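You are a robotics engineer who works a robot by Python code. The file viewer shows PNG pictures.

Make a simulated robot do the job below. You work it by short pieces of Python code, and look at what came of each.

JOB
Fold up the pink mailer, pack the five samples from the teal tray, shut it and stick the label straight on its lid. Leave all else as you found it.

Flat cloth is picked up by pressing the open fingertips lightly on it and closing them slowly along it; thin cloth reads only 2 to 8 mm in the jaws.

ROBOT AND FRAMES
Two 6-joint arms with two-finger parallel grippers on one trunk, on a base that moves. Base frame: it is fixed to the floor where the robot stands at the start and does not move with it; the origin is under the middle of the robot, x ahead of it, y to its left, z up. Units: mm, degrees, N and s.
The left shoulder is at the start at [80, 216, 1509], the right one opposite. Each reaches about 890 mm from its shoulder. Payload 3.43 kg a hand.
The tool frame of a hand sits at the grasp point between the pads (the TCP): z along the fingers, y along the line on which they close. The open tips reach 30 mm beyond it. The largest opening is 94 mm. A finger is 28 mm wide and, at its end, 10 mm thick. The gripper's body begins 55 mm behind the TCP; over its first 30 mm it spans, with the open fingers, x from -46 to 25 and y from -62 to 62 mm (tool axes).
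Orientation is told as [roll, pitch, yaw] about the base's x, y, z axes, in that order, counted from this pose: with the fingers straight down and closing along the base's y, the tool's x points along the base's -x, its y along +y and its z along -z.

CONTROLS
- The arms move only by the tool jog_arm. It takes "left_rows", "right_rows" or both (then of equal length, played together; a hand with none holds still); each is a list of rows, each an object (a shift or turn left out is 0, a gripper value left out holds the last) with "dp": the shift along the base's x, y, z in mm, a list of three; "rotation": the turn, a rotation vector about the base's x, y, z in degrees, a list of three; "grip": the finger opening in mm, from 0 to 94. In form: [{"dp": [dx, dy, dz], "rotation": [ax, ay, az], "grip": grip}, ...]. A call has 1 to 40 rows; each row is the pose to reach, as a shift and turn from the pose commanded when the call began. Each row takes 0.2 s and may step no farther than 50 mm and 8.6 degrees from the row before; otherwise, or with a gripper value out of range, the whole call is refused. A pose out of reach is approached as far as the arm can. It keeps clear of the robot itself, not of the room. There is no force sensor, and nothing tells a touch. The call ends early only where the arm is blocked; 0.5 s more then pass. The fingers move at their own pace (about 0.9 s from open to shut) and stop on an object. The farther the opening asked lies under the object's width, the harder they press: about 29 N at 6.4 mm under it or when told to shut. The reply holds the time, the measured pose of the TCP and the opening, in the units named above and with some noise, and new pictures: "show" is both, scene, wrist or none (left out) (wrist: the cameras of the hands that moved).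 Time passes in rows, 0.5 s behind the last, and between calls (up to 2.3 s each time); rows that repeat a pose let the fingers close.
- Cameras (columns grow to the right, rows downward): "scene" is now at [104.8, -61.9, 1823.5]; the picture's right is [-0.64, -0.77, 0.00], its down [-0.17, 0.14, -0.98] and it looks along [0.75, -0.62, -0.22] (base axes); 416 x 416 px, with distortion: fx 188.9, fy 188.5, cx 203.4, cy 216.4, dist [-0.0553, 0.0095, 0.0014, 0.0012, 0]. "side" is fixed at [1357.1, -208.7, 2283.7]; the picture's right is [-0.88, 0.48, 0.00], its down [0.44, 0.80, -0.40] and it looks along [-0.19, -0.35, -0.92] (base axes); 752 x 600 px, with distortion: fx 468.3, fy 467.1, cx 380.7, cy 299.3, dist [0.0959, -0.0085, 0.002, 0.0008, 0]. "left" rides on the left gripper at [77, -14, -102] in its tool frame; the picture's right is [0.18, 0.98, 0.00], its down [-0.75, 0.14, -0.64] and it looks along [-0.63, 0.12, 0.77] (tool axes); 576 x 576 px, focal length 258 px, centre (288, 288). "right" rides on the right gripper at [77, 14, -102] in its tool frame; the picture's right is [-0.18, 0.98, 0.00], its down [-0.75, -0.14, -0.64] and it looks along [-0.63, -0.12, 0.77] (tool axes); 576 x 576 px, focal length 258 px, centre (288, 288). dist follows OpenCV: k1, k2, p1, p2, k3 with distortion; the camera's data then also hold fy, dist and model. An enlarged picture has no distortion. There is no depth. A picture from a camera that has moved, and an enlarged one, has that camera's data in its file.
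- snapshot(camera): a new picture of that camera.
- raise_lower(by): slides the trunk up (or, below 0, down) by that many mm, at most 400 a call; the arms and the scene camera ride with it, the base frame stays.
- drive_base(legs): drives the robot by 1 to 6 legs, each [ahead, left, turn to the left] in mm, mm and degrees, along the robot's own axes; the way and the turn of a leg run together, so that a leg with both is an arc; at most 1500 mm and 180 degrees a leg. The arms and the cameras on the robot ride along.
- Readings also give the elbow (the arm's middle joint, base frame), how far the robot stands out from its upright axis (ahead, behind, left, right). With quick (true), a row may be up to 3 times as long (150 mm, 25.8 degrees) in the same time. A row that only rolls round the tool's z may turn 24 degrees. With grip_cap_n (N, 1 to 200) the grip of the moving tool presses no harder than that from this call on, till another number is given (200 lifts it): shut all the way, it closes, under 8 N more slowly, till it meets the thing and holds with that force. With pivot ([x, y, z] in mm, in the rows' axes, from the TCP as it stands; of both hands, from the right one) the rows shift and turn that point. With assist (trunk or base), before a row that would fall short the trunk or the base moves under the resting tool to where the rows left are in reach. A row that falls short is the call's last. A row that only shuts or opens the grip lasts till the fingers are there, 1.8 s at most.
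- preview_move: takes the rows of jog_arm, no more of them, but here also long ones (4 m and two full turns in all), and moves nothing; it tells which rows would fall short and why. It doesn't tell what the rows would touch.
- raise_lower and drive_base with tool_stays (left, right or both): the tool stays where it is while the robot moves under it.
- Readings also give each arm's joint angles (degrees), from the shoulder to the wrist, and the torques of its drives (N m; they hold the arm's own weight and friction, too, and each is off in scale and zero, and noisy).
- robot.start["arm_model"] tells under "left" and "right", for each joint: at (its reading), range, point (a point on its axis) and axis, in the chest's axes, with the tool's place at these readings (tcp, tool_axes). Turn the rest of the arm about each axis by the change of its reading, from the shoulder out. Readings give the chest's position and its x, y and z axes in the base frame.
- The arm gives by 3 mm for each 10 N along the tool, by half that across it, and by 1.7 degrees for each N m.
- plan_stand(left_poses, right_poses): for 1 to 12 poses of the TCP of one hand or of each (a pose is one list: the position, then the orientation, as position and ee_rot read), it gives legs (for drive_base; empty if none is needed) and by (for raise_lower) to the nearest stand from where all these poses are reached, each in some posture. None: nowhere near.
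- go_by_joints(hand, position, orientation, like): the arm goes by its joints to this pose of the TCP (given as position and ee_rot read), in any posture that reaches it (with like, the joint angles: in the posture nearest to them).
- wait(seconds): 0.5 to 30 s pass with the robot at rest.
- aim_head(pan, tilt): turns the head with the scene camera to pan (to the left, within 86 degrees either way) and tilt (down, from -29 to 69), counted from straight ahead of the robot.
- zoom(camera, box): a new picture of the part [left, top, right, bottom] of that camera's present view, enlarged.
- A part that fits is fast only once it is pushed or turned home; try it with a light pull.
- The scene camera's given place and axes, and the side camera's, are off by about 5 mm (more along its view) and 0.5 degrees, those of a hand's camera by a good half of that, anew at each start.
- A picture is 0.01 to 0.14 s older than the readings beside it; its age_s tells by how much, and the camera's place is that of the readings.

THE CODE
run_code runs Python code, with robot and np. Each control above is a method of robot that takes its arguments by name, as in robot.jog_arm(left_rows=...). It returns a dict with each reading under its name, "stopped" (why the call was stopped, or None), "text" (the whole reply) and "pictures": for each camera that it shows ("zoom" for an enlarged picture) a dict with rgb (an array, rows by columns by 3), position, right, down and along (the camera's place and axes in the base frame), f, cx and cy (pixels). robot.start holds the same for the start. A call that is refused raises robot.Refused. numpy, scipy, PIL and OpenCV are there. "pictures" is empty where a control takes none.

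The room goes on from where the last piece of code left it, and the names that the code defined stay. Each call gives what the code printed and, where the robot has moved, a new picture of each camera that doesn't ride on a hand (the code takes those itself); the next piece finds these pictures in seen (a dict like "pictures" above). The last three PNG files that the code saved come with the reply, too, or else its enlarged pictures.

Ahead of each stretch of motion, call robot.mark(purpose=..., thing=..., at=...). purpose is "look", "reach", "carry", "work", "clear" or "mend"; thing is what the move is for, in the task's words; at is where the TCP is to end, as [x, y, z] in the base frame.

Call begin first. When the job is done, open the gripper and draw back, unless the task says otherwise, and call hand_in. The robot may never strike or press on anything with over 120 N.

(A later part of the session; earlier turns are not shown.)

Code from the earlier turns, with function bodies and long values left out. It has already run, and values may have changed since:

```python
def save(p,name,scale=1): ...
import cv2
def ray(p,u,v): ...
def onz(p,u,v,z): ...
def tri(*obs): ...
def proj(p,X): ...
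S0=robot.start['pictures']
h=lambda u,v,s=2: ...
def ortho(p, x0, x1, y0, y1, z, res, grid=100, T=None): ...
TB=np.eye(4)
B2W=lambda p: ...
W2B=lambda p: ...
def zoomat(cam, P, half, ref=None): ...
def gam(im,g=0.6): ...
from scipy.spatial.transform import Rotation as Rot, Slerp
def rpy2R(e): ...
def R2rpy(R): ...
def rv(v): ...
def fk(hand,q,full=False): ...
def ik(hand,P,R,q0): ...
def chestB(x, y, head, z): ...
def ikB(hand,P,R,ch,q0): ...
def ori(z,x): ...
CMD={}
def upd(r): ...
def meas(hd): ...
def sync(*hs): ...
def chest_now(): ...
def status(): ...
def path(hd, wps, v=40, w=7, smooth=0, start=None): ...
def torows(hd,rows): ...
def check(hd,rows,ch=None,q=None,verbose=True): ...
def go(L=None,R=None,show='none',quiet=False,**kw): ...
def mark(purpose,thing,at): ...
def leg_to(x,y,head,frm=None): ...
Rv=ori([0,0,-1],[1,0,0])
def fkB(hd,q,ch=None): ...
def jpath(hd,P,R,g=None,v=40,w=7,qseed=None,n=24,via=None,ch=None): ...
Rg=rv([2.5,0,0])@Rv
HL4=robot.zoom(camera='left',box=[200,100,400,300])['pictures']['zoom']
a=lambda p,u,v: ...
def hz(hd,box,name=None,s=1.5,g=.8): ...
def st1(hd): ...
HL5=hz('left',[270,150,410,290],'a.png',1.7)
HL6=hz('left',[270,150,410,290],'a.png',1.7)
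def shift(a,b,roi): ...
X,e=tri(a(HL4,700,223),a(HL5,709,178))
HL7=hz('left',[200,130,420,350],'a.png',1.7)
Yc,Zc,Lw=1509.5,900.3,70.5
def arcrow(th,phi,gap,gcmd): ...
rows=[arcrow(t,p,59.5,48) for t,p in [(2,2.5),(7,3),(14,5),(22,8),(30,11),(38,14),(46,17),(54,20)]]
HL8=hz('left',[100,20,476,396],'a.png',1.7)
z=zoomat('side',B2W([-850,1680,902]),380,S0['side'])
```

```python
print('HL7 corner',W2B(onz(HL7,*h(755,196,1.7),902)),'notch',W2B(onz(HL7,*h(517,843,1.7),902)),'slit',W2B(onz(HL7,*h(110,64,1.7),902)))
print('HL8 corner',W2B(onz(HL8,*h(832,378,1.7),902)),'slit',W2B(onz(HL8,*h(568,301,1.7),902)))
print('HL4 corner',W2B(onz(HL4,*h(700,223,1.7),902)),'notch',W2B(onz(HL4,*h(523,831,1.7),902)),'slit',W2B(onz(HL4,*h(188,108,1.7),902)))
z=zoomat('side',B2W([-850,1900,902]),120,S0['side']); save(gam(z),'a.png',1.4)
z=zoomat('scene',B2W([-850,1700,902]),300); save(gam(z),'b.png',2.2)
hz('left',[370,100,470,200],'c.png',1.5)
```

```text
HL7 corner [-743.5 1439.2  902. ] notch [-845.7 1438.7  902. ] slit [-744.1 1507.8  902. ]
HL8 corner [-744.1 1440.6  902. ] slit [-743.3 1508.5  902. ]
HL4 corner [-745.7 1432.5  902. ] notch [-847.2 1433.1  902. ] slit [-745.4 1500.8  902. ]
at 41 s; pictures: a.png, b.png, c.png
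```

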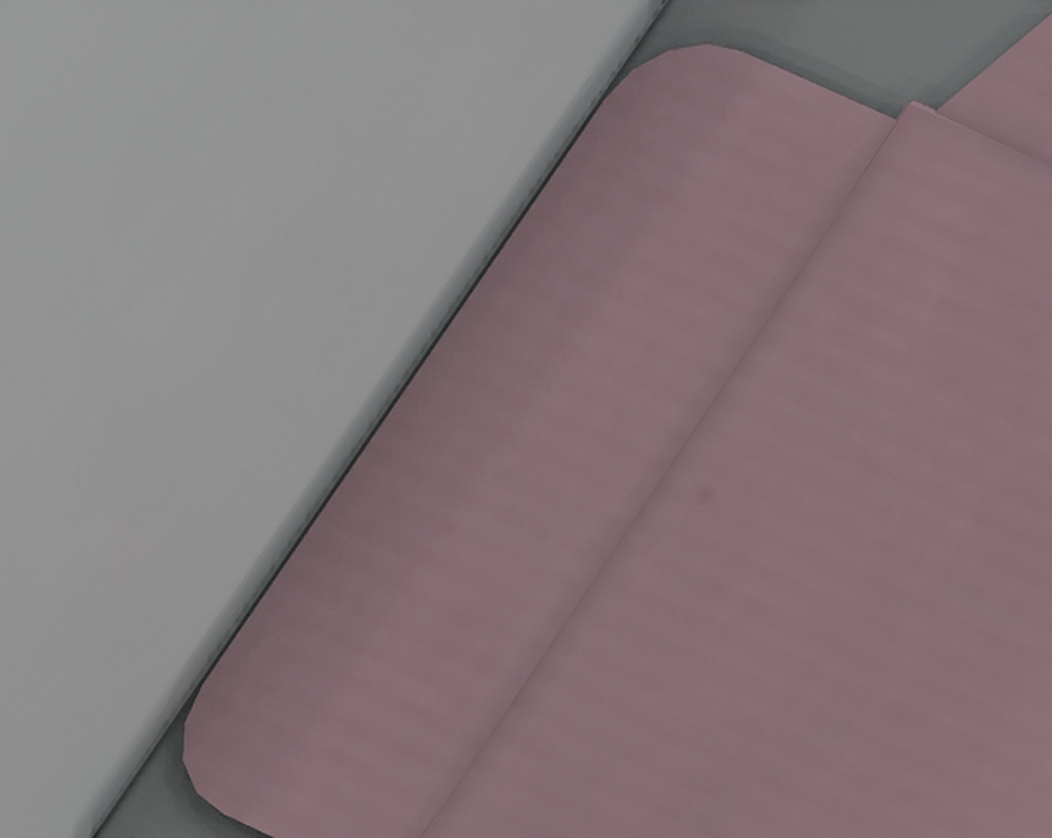

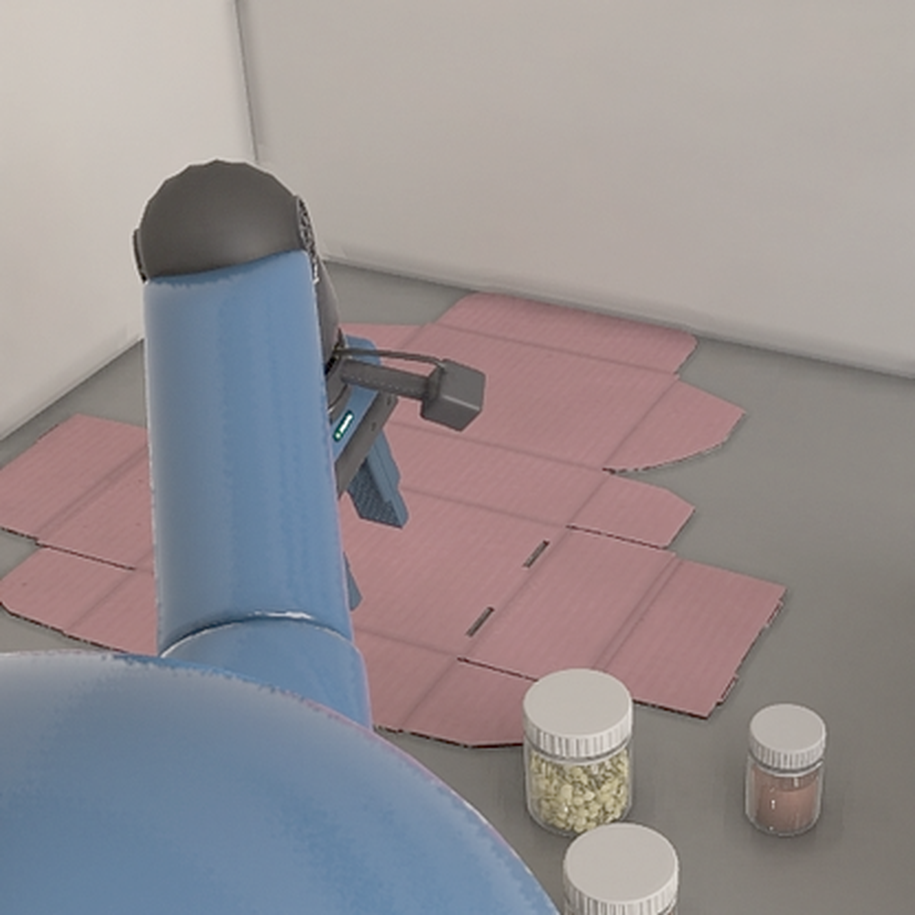

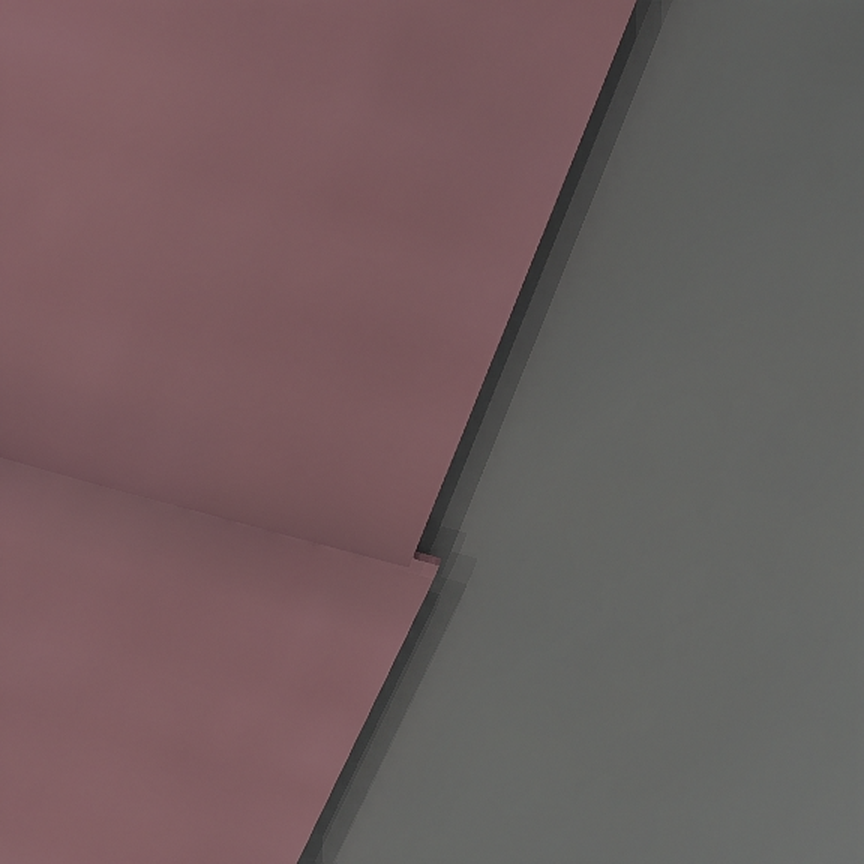

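```python
mark('mend','front wall of the pink mailer',[-795,1468,931])
rows=path('left',[([-795,1468,950],Rg,67,25),([-795,1468,936],Rg,67,10),([-795,1468,930.8],Rg,67,4)])
go(L=rows,quiet=True,grip_cap_n=14); st1('left')
go(L=[(CMD['left'][0],Rg,46)],quiet=True); st1('left')
HL9=hz('left',[200,130,420,350],'a.png',1.7)
print('corner guess',(proj(HL9,B2W([-743.5,1440,902]))+.5)*1.7)
z=zoomat('side',B2W([-850,1900,902]),120,S0['side']); save(gam(z),'b.png',1.4)
```

```text
l cmd [-795.  1468.   930.8] P [-793.8 1468.2  932.4] err [1.2 0.2 1.6] rerr [ 0.1  0.2 -0.1] gap 66.4 tq [0.27, 15.71, 0.33, 5.96, -0.01, 0.09, 0.04]
l cmd [-795.  1468.   930.8] P [-793.8 1467.9  932.3] err [ 1.2 -0.1  1.5] rerr [ 0.2  0.3 -0. ] gap 46.7 tq [0.53, 15.86, -0.07, 5.99, 0.06, 0.11, 0.08]
corner guess [[749.9 165.8]]
at 44 s; pictures: scene, side, a.png, b.png
```

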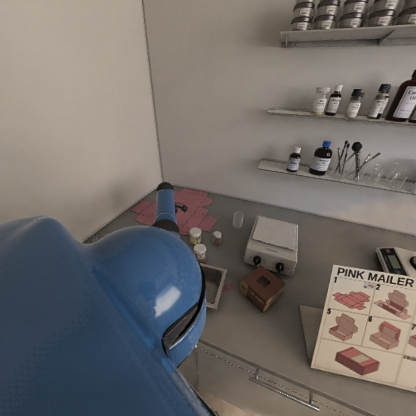

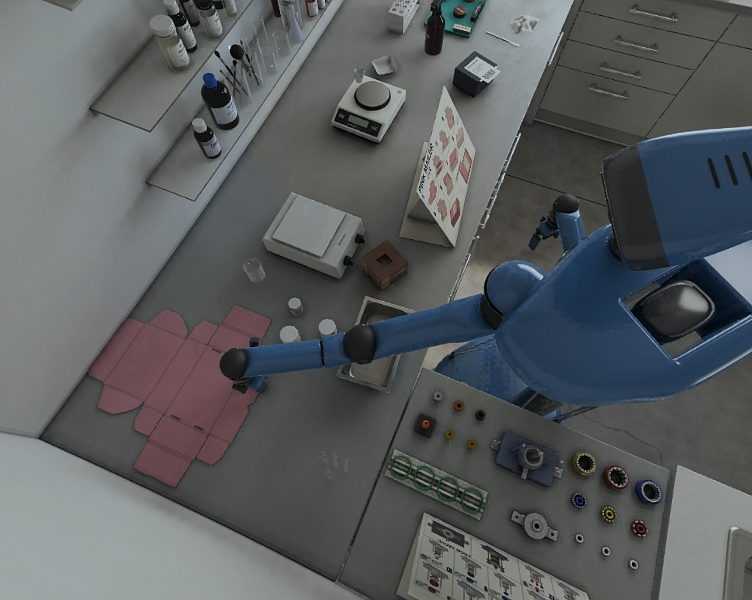

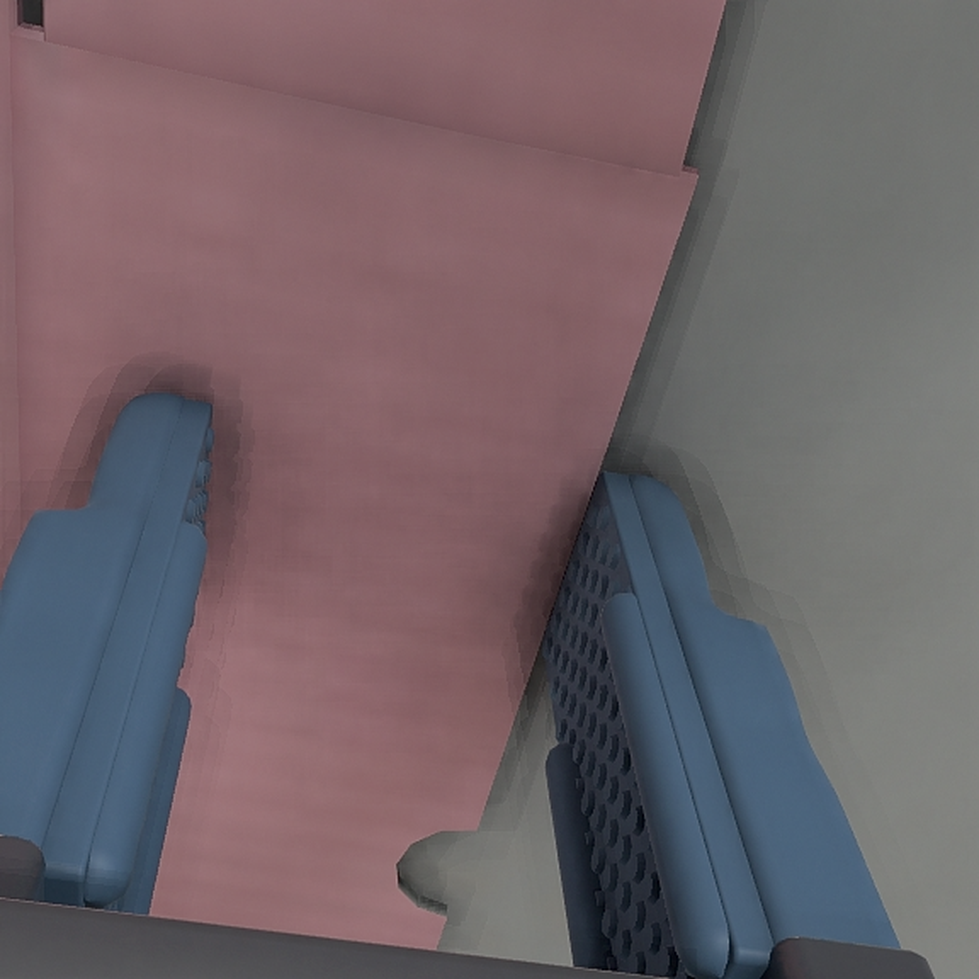

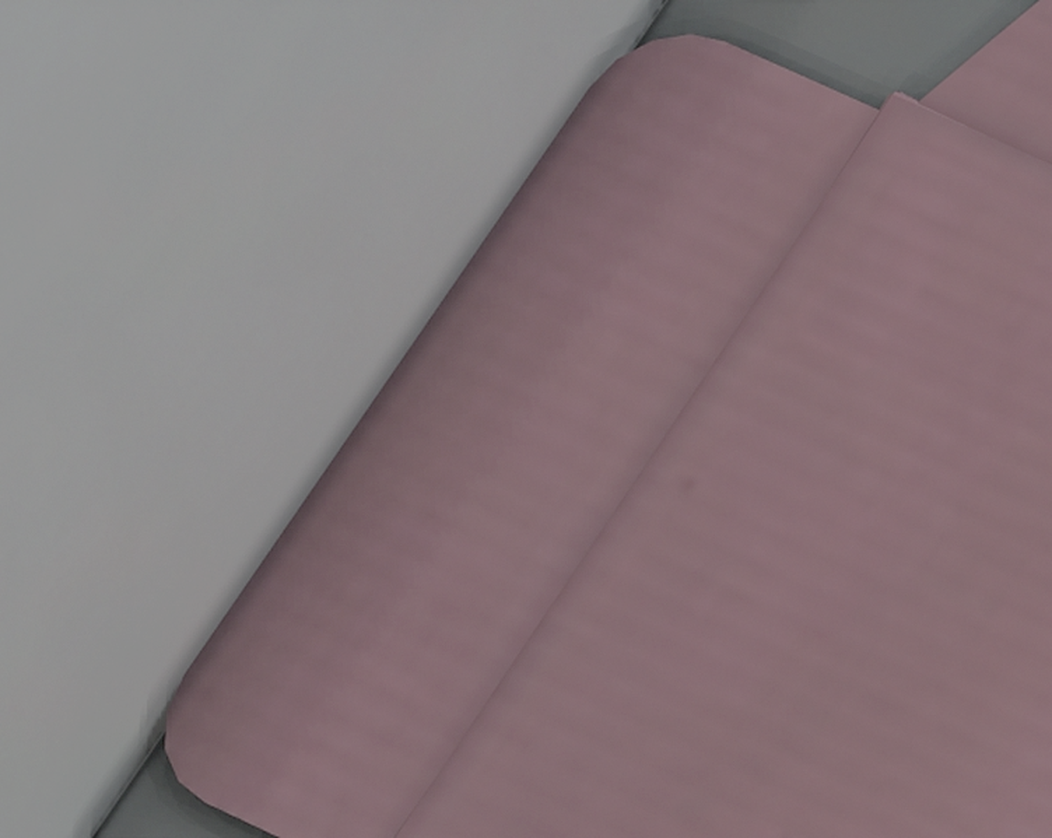

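```python
Rg2=rv([4,0,0])@Rv
go(L=[(np.array([-795,1471,930.6]),rv([3.3,0,0])@Rv,46),(np.array([-795,1474,930.6]),Rg2,36)],quiet=True); st1('left')
HL10=hz('left',[200,130,420,350],'a.png',1.7)
z=zoomat('side',B2W([-850,1900,902]),120,S0['side']); save(gam(z),'b.png',1.4)
```

```text
l cmd [-795.  1474.   930.6] P [-792.9 1465.8  931.6] err [ 2.1 -8.2  1. ] rerr [-0.9 -0.2  0.2] gap 42.4 tq [-2.48, 20.02, -0.1, 9.72, 1.25, 3.4, 0.22]
at 45 s; pictures: scene, side, a.png, b.png
```

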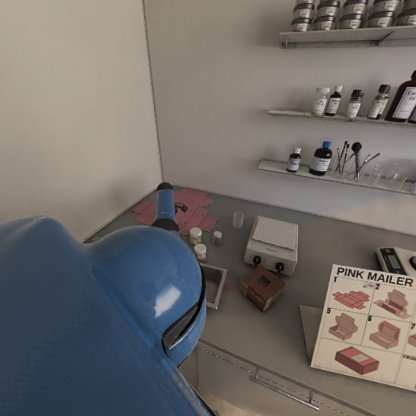

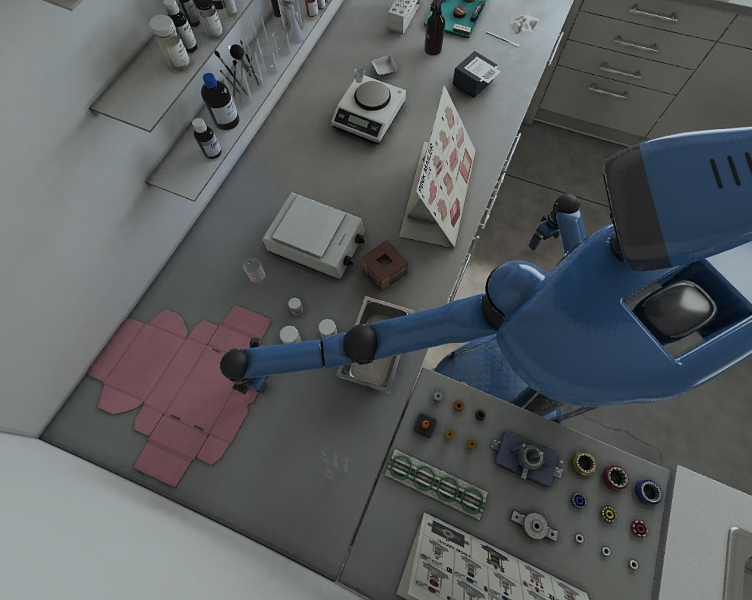

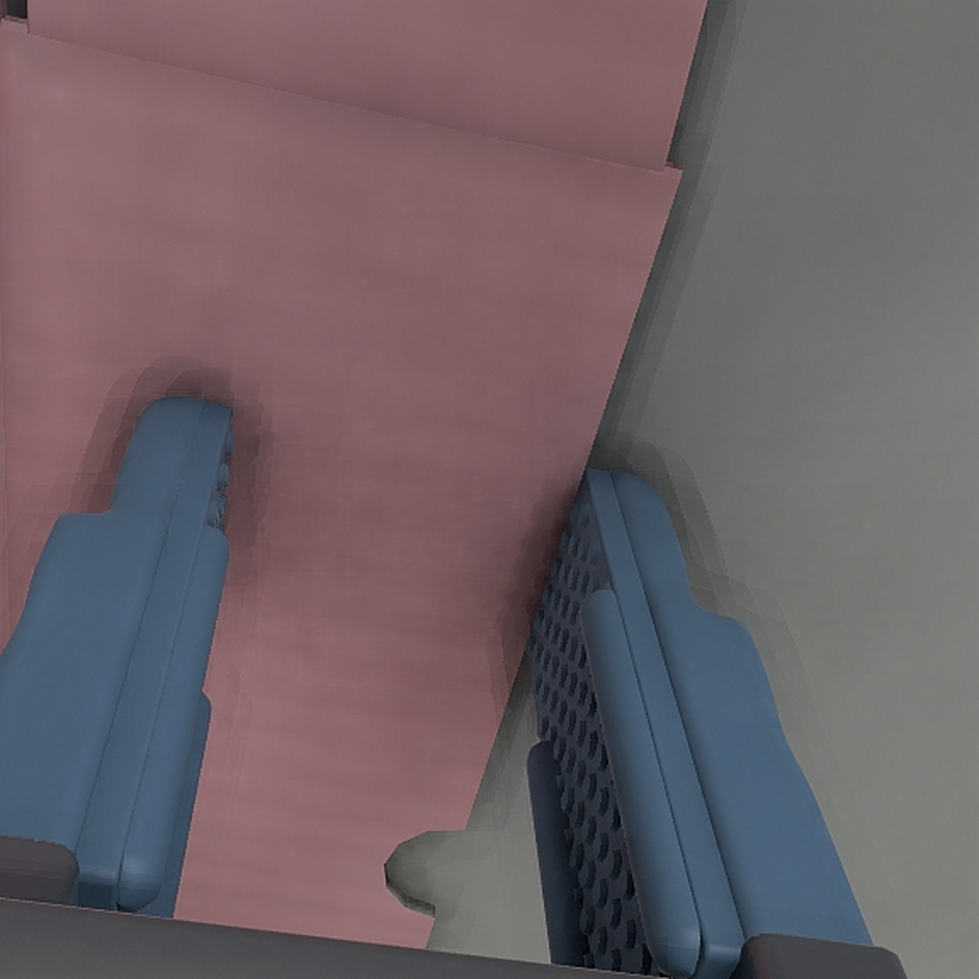

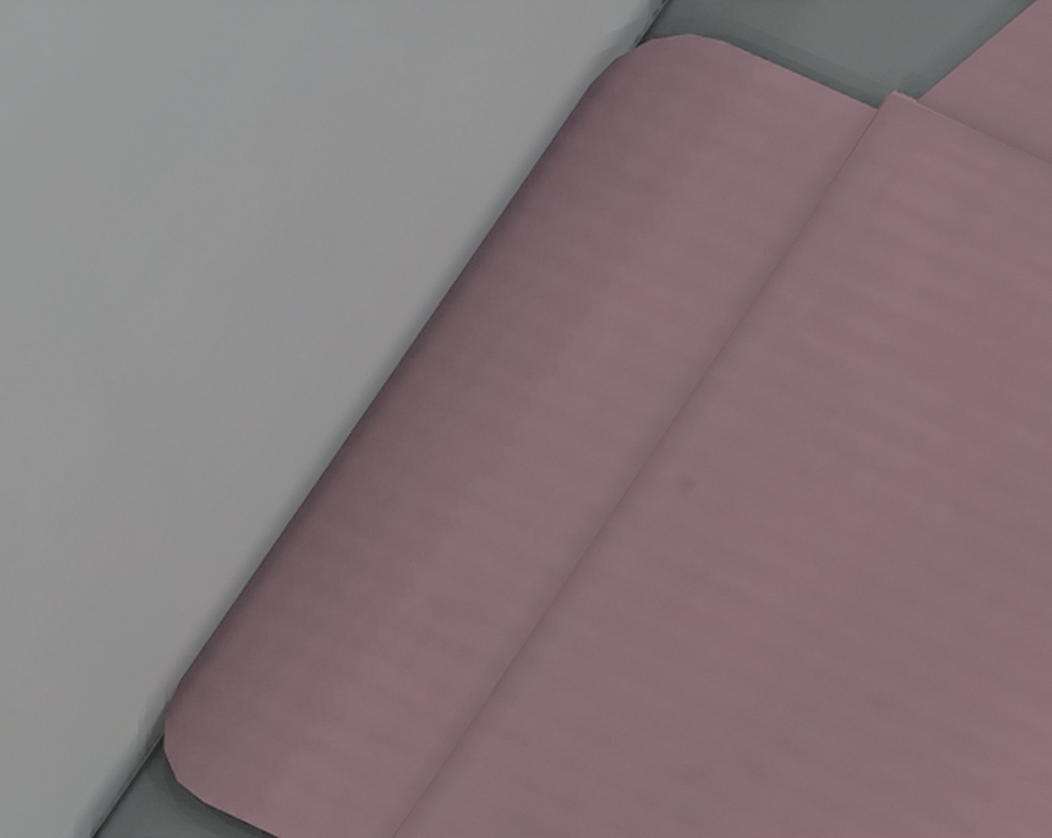

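```python
Yc=1516.7
def arcrow(th,phi,gap,gcmd,d):
    R=rv([phi,0,0])@Rv
    Bt=np.array([-795,Yc-(Lw-d)*np.cos(np.radians(th)),Zc+(Lw-d)*np.sin(np.radians(th))])
    return (Bt-R@[0,gap/2,30],R,gcmd)
rows=[arcrow(t,p,42.4,36,d) for t,p,d in [(1.5,4.3,7.5),(5,5,6.5),(10,6,5.5)]]
print([r[0] for r in rows])
go(L=rows,quiet=True); st1('left')
HL11=hz('left',[200,130,420,350],'a.png',1.7)
z=zoomat('scene',B2W([-850,1650,902]),300); save(gam(z),'b.png',2.2)
```

```text
[array([-795. , 1472.6,  933.5]), array([-795. , 1471.4,  937.6]), array([-795. , 1470.6,  943.6])]
l cmd [-795.  1470.6  943.6] P [-792.8 1464.5  942.1] err [ 2.2 -6.1 -1.5] rerr [-1.3 -0.   0.1] gap 39.0 tq [-2.72, 21.28, 0.4, 9.6, 1.2, 3.19, 0.13]
at 46 s; pictures: scene, side, a.png, b.png
```

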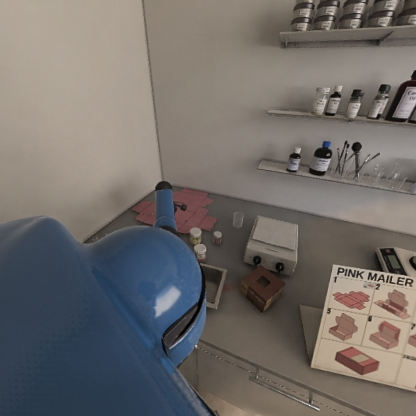

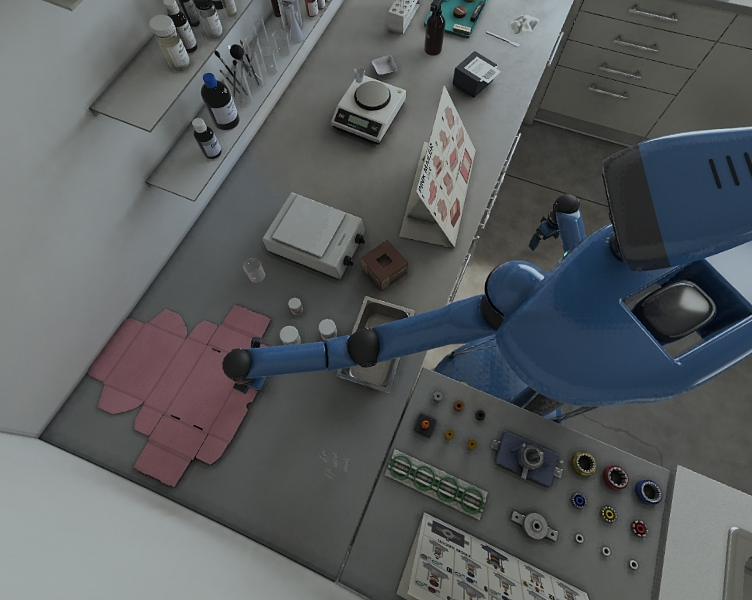

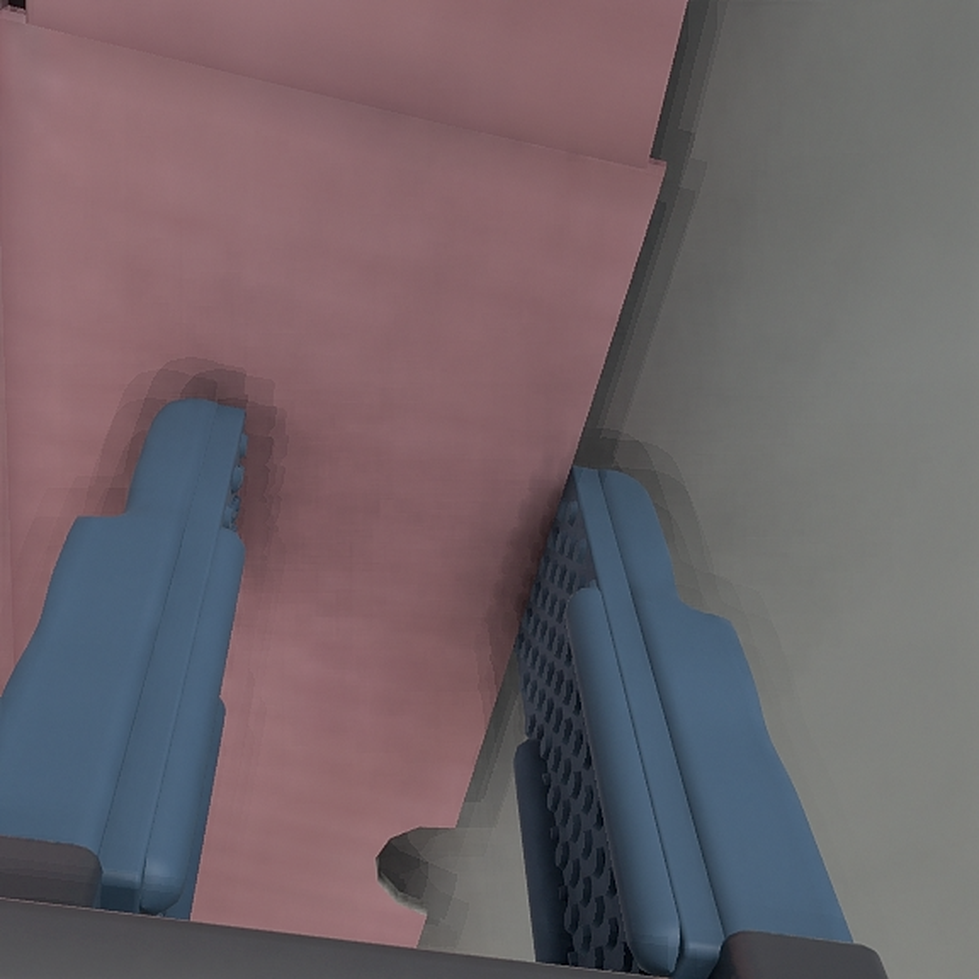

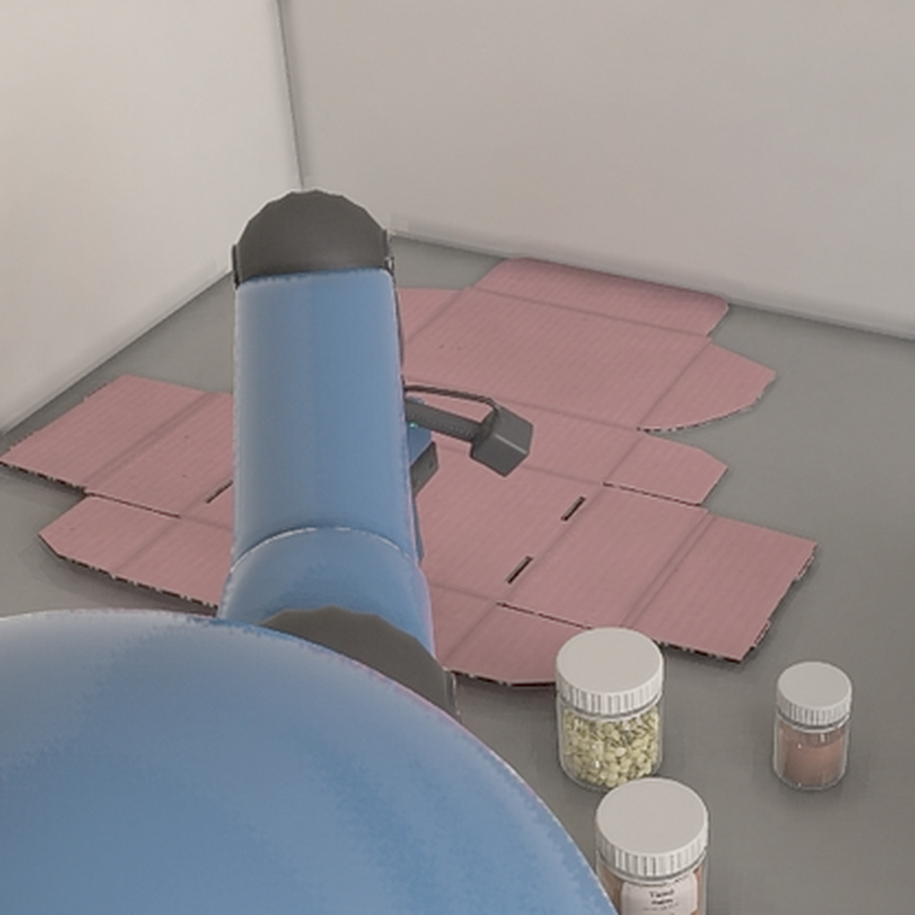

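```python
rows=[arcrow(t,p,37,36,d) for t,p,d in [(16,8,6.5),(23,11,5.5),(30,14,5),(37,17,4.5),(44,20,4),(50,22,3.5)]]
check('left',rows)
go(L=rows,quiet=True); st1('left')
HL12=hz('left',[100,20,476,396],'a.png',1.7)
z=zoomat('scene',B2W([-850,1650,902]),300); save(gam(z),'b.png',2.2)
z=zoomat('side',B2W([-850,1680,902]),380,S0['side']); save(gam(z),'c.png',1.4)
```

```text
left n 6 ikerr 0.0 jump 6 min [ 70.  54.   0.  43.   4. -98.  58.] max [ 72.  61.   0.  60.  12. -96.  58.] end [ 72.  54.   0.  60.  12. -96.  58.]
l cmd [-795.  1479.5  986.4] P [-792.9 1480.2  985.1] err [ 2.1  0.6 -1.3] rerr [-0.2 -0.   0.1] gap 36.0 tq [0.41, 16.2, -0.16, 7.29, 0.19, 0.34, 0.15]
at 48 s; pictures: scene, side, a.png, b.png, c.png
```

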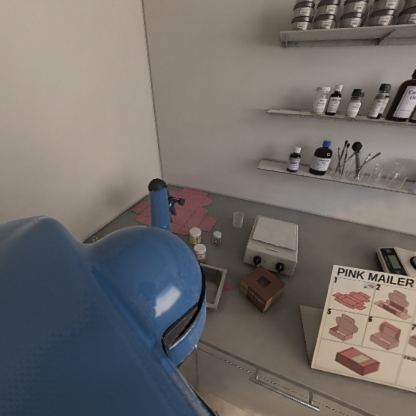

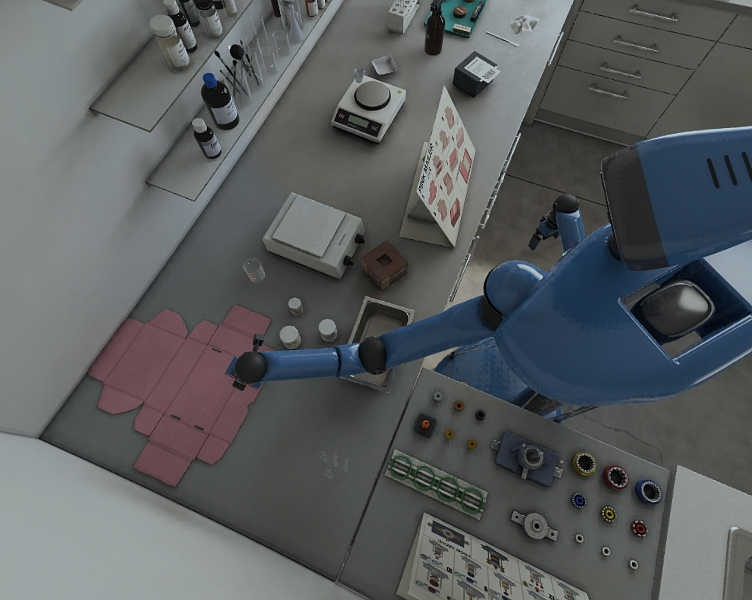

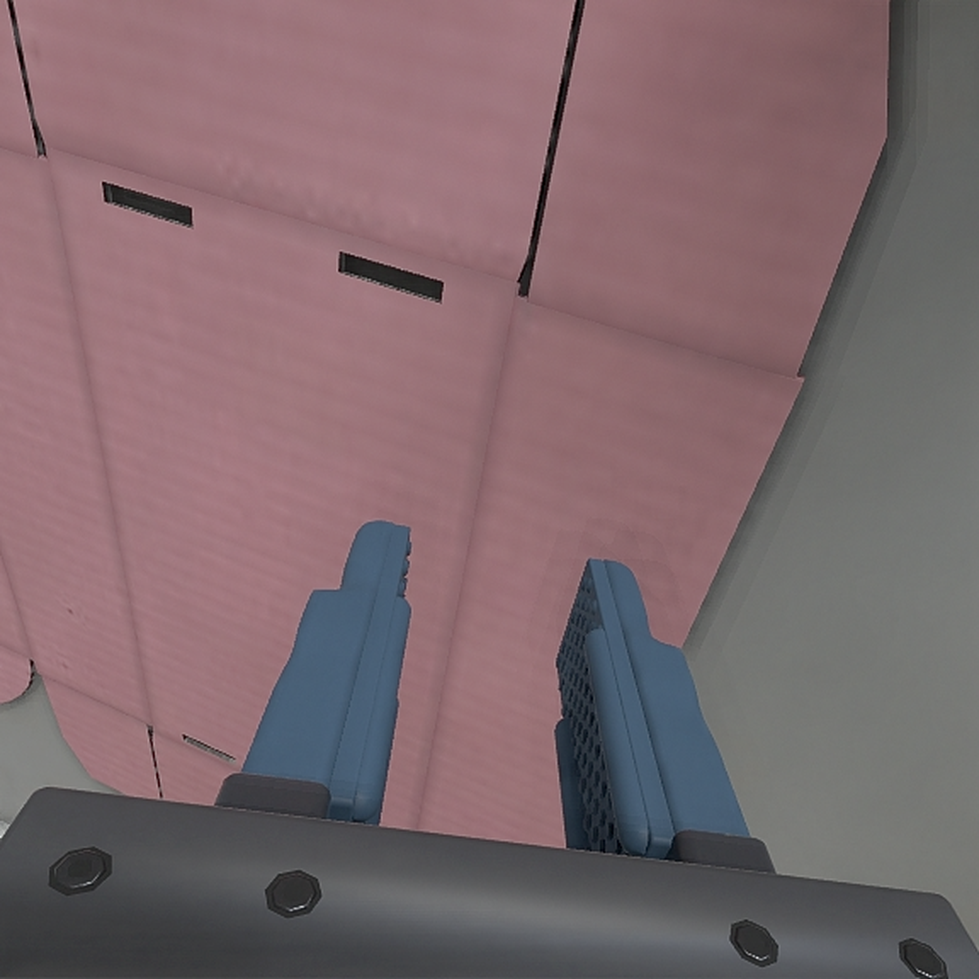

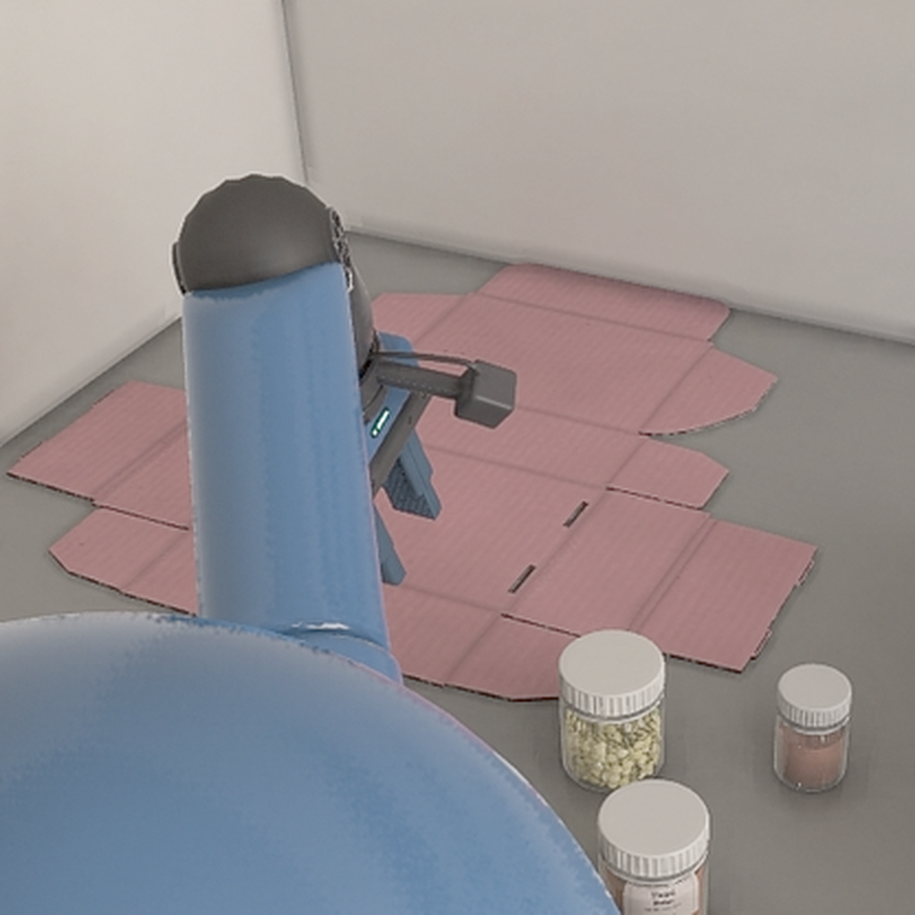

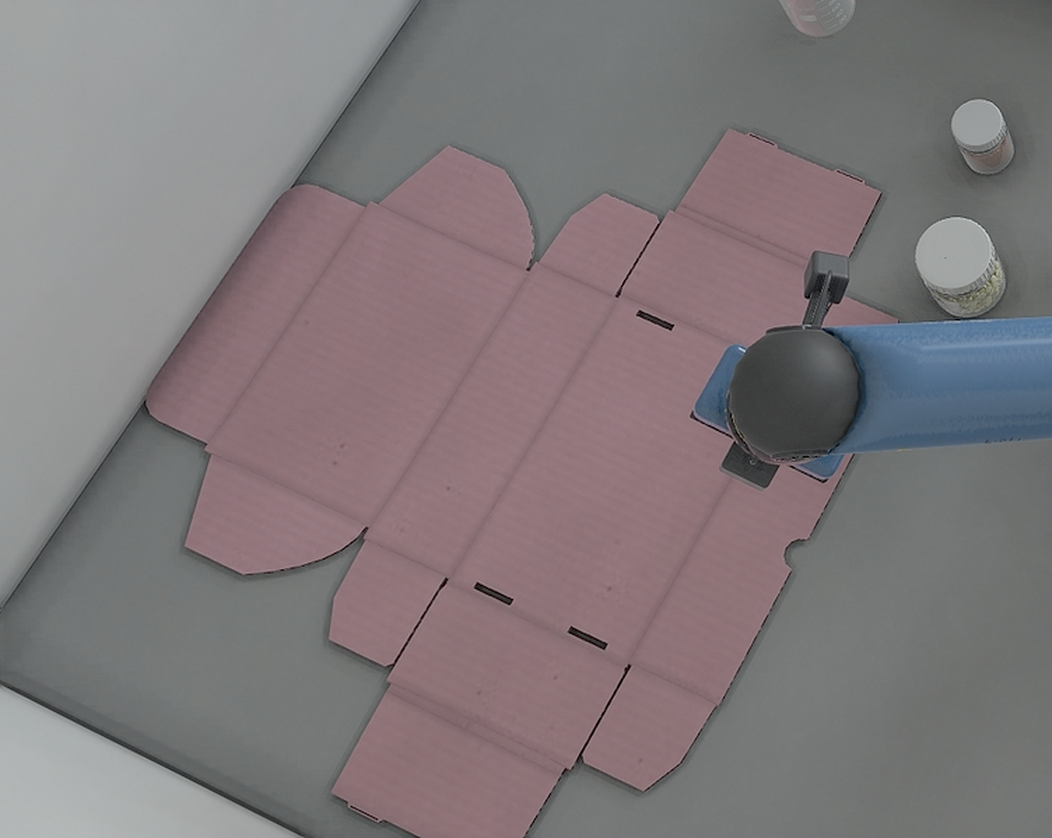

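```python
print('HL12 corner',W2B(onz(HL12,*h(803,379,1.7),901.5)),'slit',W2B(onz(HL12,*h(528,297,1.7),901.5)))
print('HL10 corner',W2B(onz(HL10,*h(681,170,1.7),901.5)),'slit',W2B(onz(HL10,*h(28,33,1.7),901.5)))
for zz in (905,908,910,912): print('HL11',zz,W2B(onz(HL11,*h(665,164,1.7),zz)),W2B(onz(HL11,*h(26,21,1.7),zz)),W2B(onz(HL11,*h(456,827,1.7),zz)))
YE=1446.2; G=50
def crow(hh,lam,phi,gamz,d,X=-820,g=G,gc=None):
    R=rv([0,0,-gamz])@rv([phi,0,0])@rv([0,lam,0])@Rv
    Y=YE+492-np.sqrt((492-d)**2-hh**2)
    return (np.array([X,Y,900.3+hh])-R@[-14,g/2,30],R,g if gc is None else gc)
seq=[(5,1,5,8,4.5),(15,7,9,8,4.5),(25,14,13,7,4.5),(35,21,17,5,4.5),(43,27,21,1,4),(50,31,25,-3,2.5)]
rows=[crow(0,0,3.5,8,4.5)]+[crow(*s) for s in seq]
for r_ in rows: print(r_[0])
check('left',rows,q=np.array([70,63,0,36,1,-98,50]))
```

```text
HL12 corner [-742.7 1446.9  901.5] slit [-742.3 1515.7  901.5]
HL10 corner [-744.3 1446.1  901.5] slit [-744.9 1515.3  901.5]
HL11 905 [-744.8 1445.5  905. ] [-745.  1517.1  905. ] [-852.8 1445.1  905. ]
HL11 908 [-744.1 1446.   908. ] [-744.3 1516.1  908. ] [-849.8 1445.6  908. ]
HL11 910 [-743.7 1446.3  910. ] [-743.9 1515.5  910. ] [-847.8 1446.   910. ]
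HL11 912 [-743.3 1446.7  912. ] [-743.5 1514.8  912. ] [-845.9 1446.4  912. ]
[-802.9 1471.6  931.8]
[-802.5 1470.8  937.1]
[-799.8 1468.6  946.9]
[-797.1 1467.2  956. ]
[-794.8 1467.   964.6]
[-793.6 1467.7  971.3]
[-793.4 1467.5  977.6]
left n 7 ikerr 0.0 jump 19 min [ 63.  41.   0.  21. -20. -96.  49.] max [ 70.  70.   0.  79.   3. -86.  70.] end [ 63.  41.   0.  79. -20. -86.  70.]
at 48 s; pictures: none, as the robot has not moved
```

```python
G=46; XC=-817
def crow(hh,lam,phi,gamz,d,X=XC,g=G,gc=None):
    R=rv([0,0,-gamz])@rv([phi,0,0])@rv([0,lam,0])@Rv
    Y=YE+492-np.sqrt((492-d)**2-hh**2)
    return (np.array([X,Y,900.3+hh])-R@[-14,g/2,30],R,g if gc is None else gc)
mark('mend','front wall of the pink mailer',crow(0,0,3.5,8,4)[0])
rows=path('left',[(*crow(18,0,3.5,8,-4),22),(*crow(4,0,3.5,8,-4),10),(*crow(-0.5,0,3.5,8,-3),4)])+[crow(-0.6,0,3.5,8,0.5),crow(-0.6,0,3.5,8,4)]
check('left',rows)
go(L=rows,quiet=True,grip_cap_n=200); st1('left')
P,R=meas('left'); print('corner1',P+R@[-14,G/2,30])
HL13=hz('left',[290,200,400,310],'a.png',1.5)
```

```text
left n 8 ikerr 0.0 jump 9 min [ 70.  57.   0.  27.   2. -99.  49.] max [ 71.  67.   0.  55.  10. -91.  55.] end [ 70.  67.   0.  27.   2. -91.  49.]
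l cmd [-800.2 1469.2  931. ] P [-798.7 1466.   931.3] err [ 1.5 -3.1  0.3] rerr [-0.5  0.1  0. ] gap 45.8 tq [-1.58, 17.57, 0.13, 7.86, 0.56, 1.3, 0.07]
corner1 [-815.6 1446.8  900.1]
at 50 s; pictures: scene, side, a.png
```

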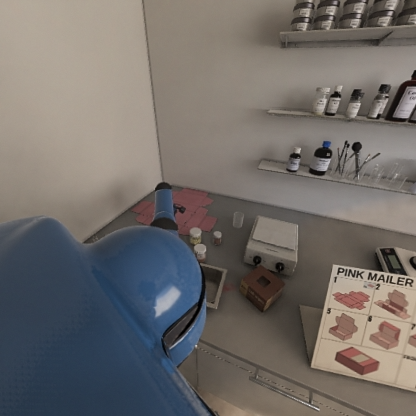

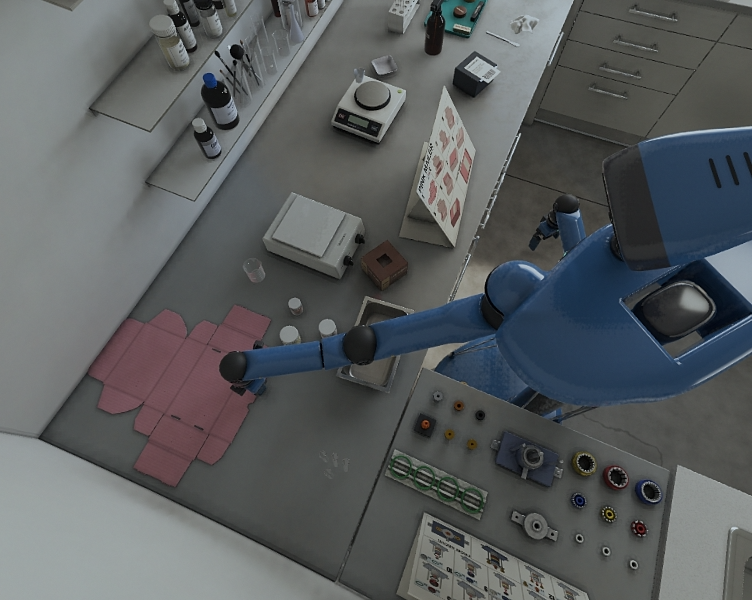

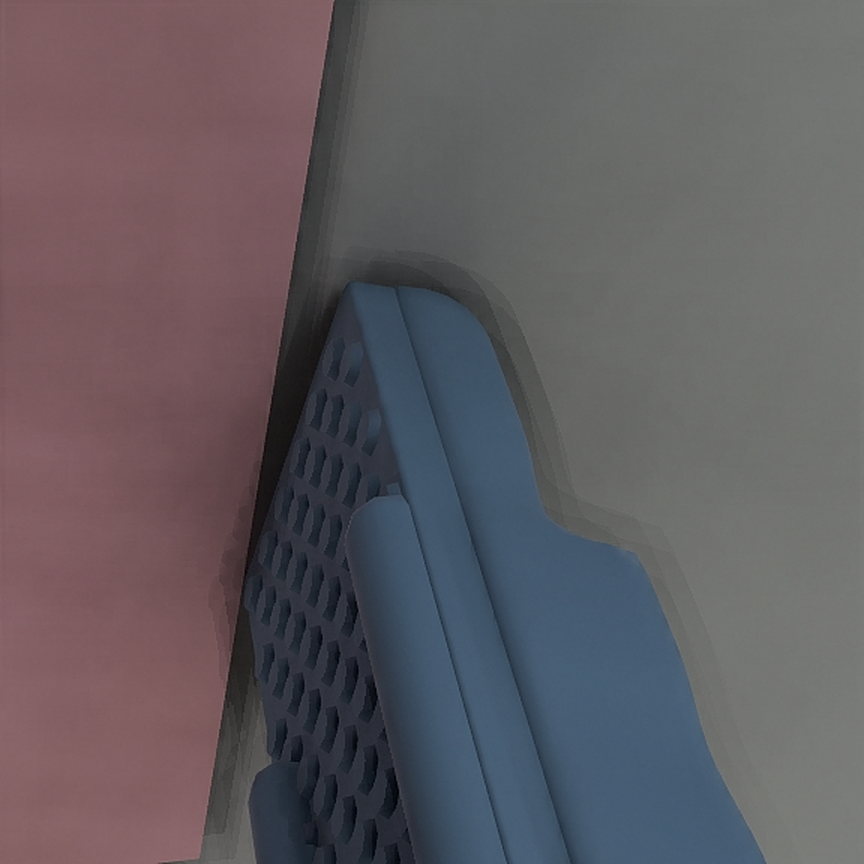

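```python
seq=[(5,1,5,8,4.5),(15,7,9,8,4.8),(25,14,13,7,5),(35,21,17,5,5),(43,27,21,1,4.5),(50,31,25,-3,3)]
rows=[crow(*s) for s in seq]
mark('work','front wall of the pink mailer',rows[-1][0])
go(L=rows,quiet=True); st1('left')
P,R=meas('left'); print('corner1',P+R@[-14,G/2,30])
HL14=hz('left',[200,130,420,350],'a.png',1.7)
z=zoomat('scene',B2W([-850,1650,902]),300); save(gam(z),'b.png',2.2)
```

```text
Traceback (most recent call last):
  File "code36", line 4, in <module>
    go(L=rows,quiet=True); st1('left')
    ~~^^^^^^^^^^^^^^^^^^^
  File "code15", line 57, in go
    r=upd(robot.jog_arm(**a,show=show if i+m>=n else 'none',**kw))
          ~~~~~~~~~~~~~^^^^^^^^^^^^^^^^^^^^^^^^^^^^^^^^^^^^^^^^^^
Refused: row 4 steps farther than a row can; nothing moved
at 50 s; pictures: scene, side
```

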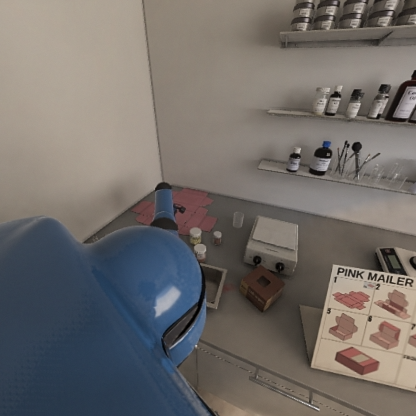

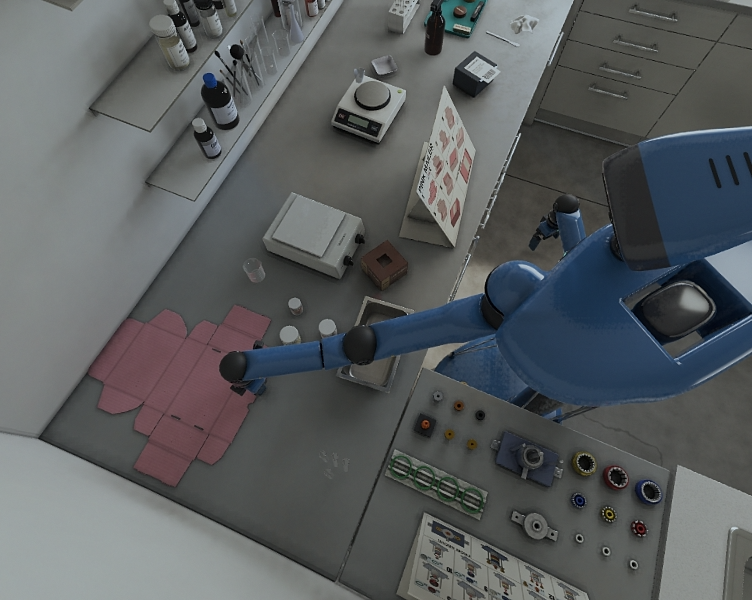

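```python
seq=[(5,1,5,8,4.5),(15,7,9,8,4.8),(25,13.5,13,7,5),(34,19.5,17,5,5),(42,25,20,2,4.5),(48,28.5,23,-1,4),(52,31,26,-3,3)]
rows=[crow(*s) for s in seq]
print([round(np.degrees(Rot.from_matrix(a_[1]@b_[1].T).magnitude()),1) for a_,b_ in zip(rows,rows[1:])])
mark('work','front wall of the pink mailer',rows[-1][0])
go(L=rows,quiet=True); st1('left')
P,R=meas('left'); print('corner1',P+R@[-14,G/2,30])
HL14=hz('left',[200,130,420,350],'a.png',1.7)
z=zoomat('scene',B2W([-850,1650,902]),300); save(gam(z),'b.png',2.2)
```

```text
[np.float64(7.2), np.float64(7.9), np.float64(7.9), np.float64(7.7), np.float64(6.2), np.float64(4.8)]
l cmd [-790.2 1466.   979. ] P [-792.6 1461.1  983.8] err [-2.3 -4.8  4.8] rerr [ 0.5  0.2 -0.1] gap 45.4 tq [-3.78, 6.44, 0.36, 7.97, -0.34, 0.79, 0.08]
corner1 [-819.4 1447.4  957.1]
at 52 s; pictures: scene, side, a.png, b.png
```

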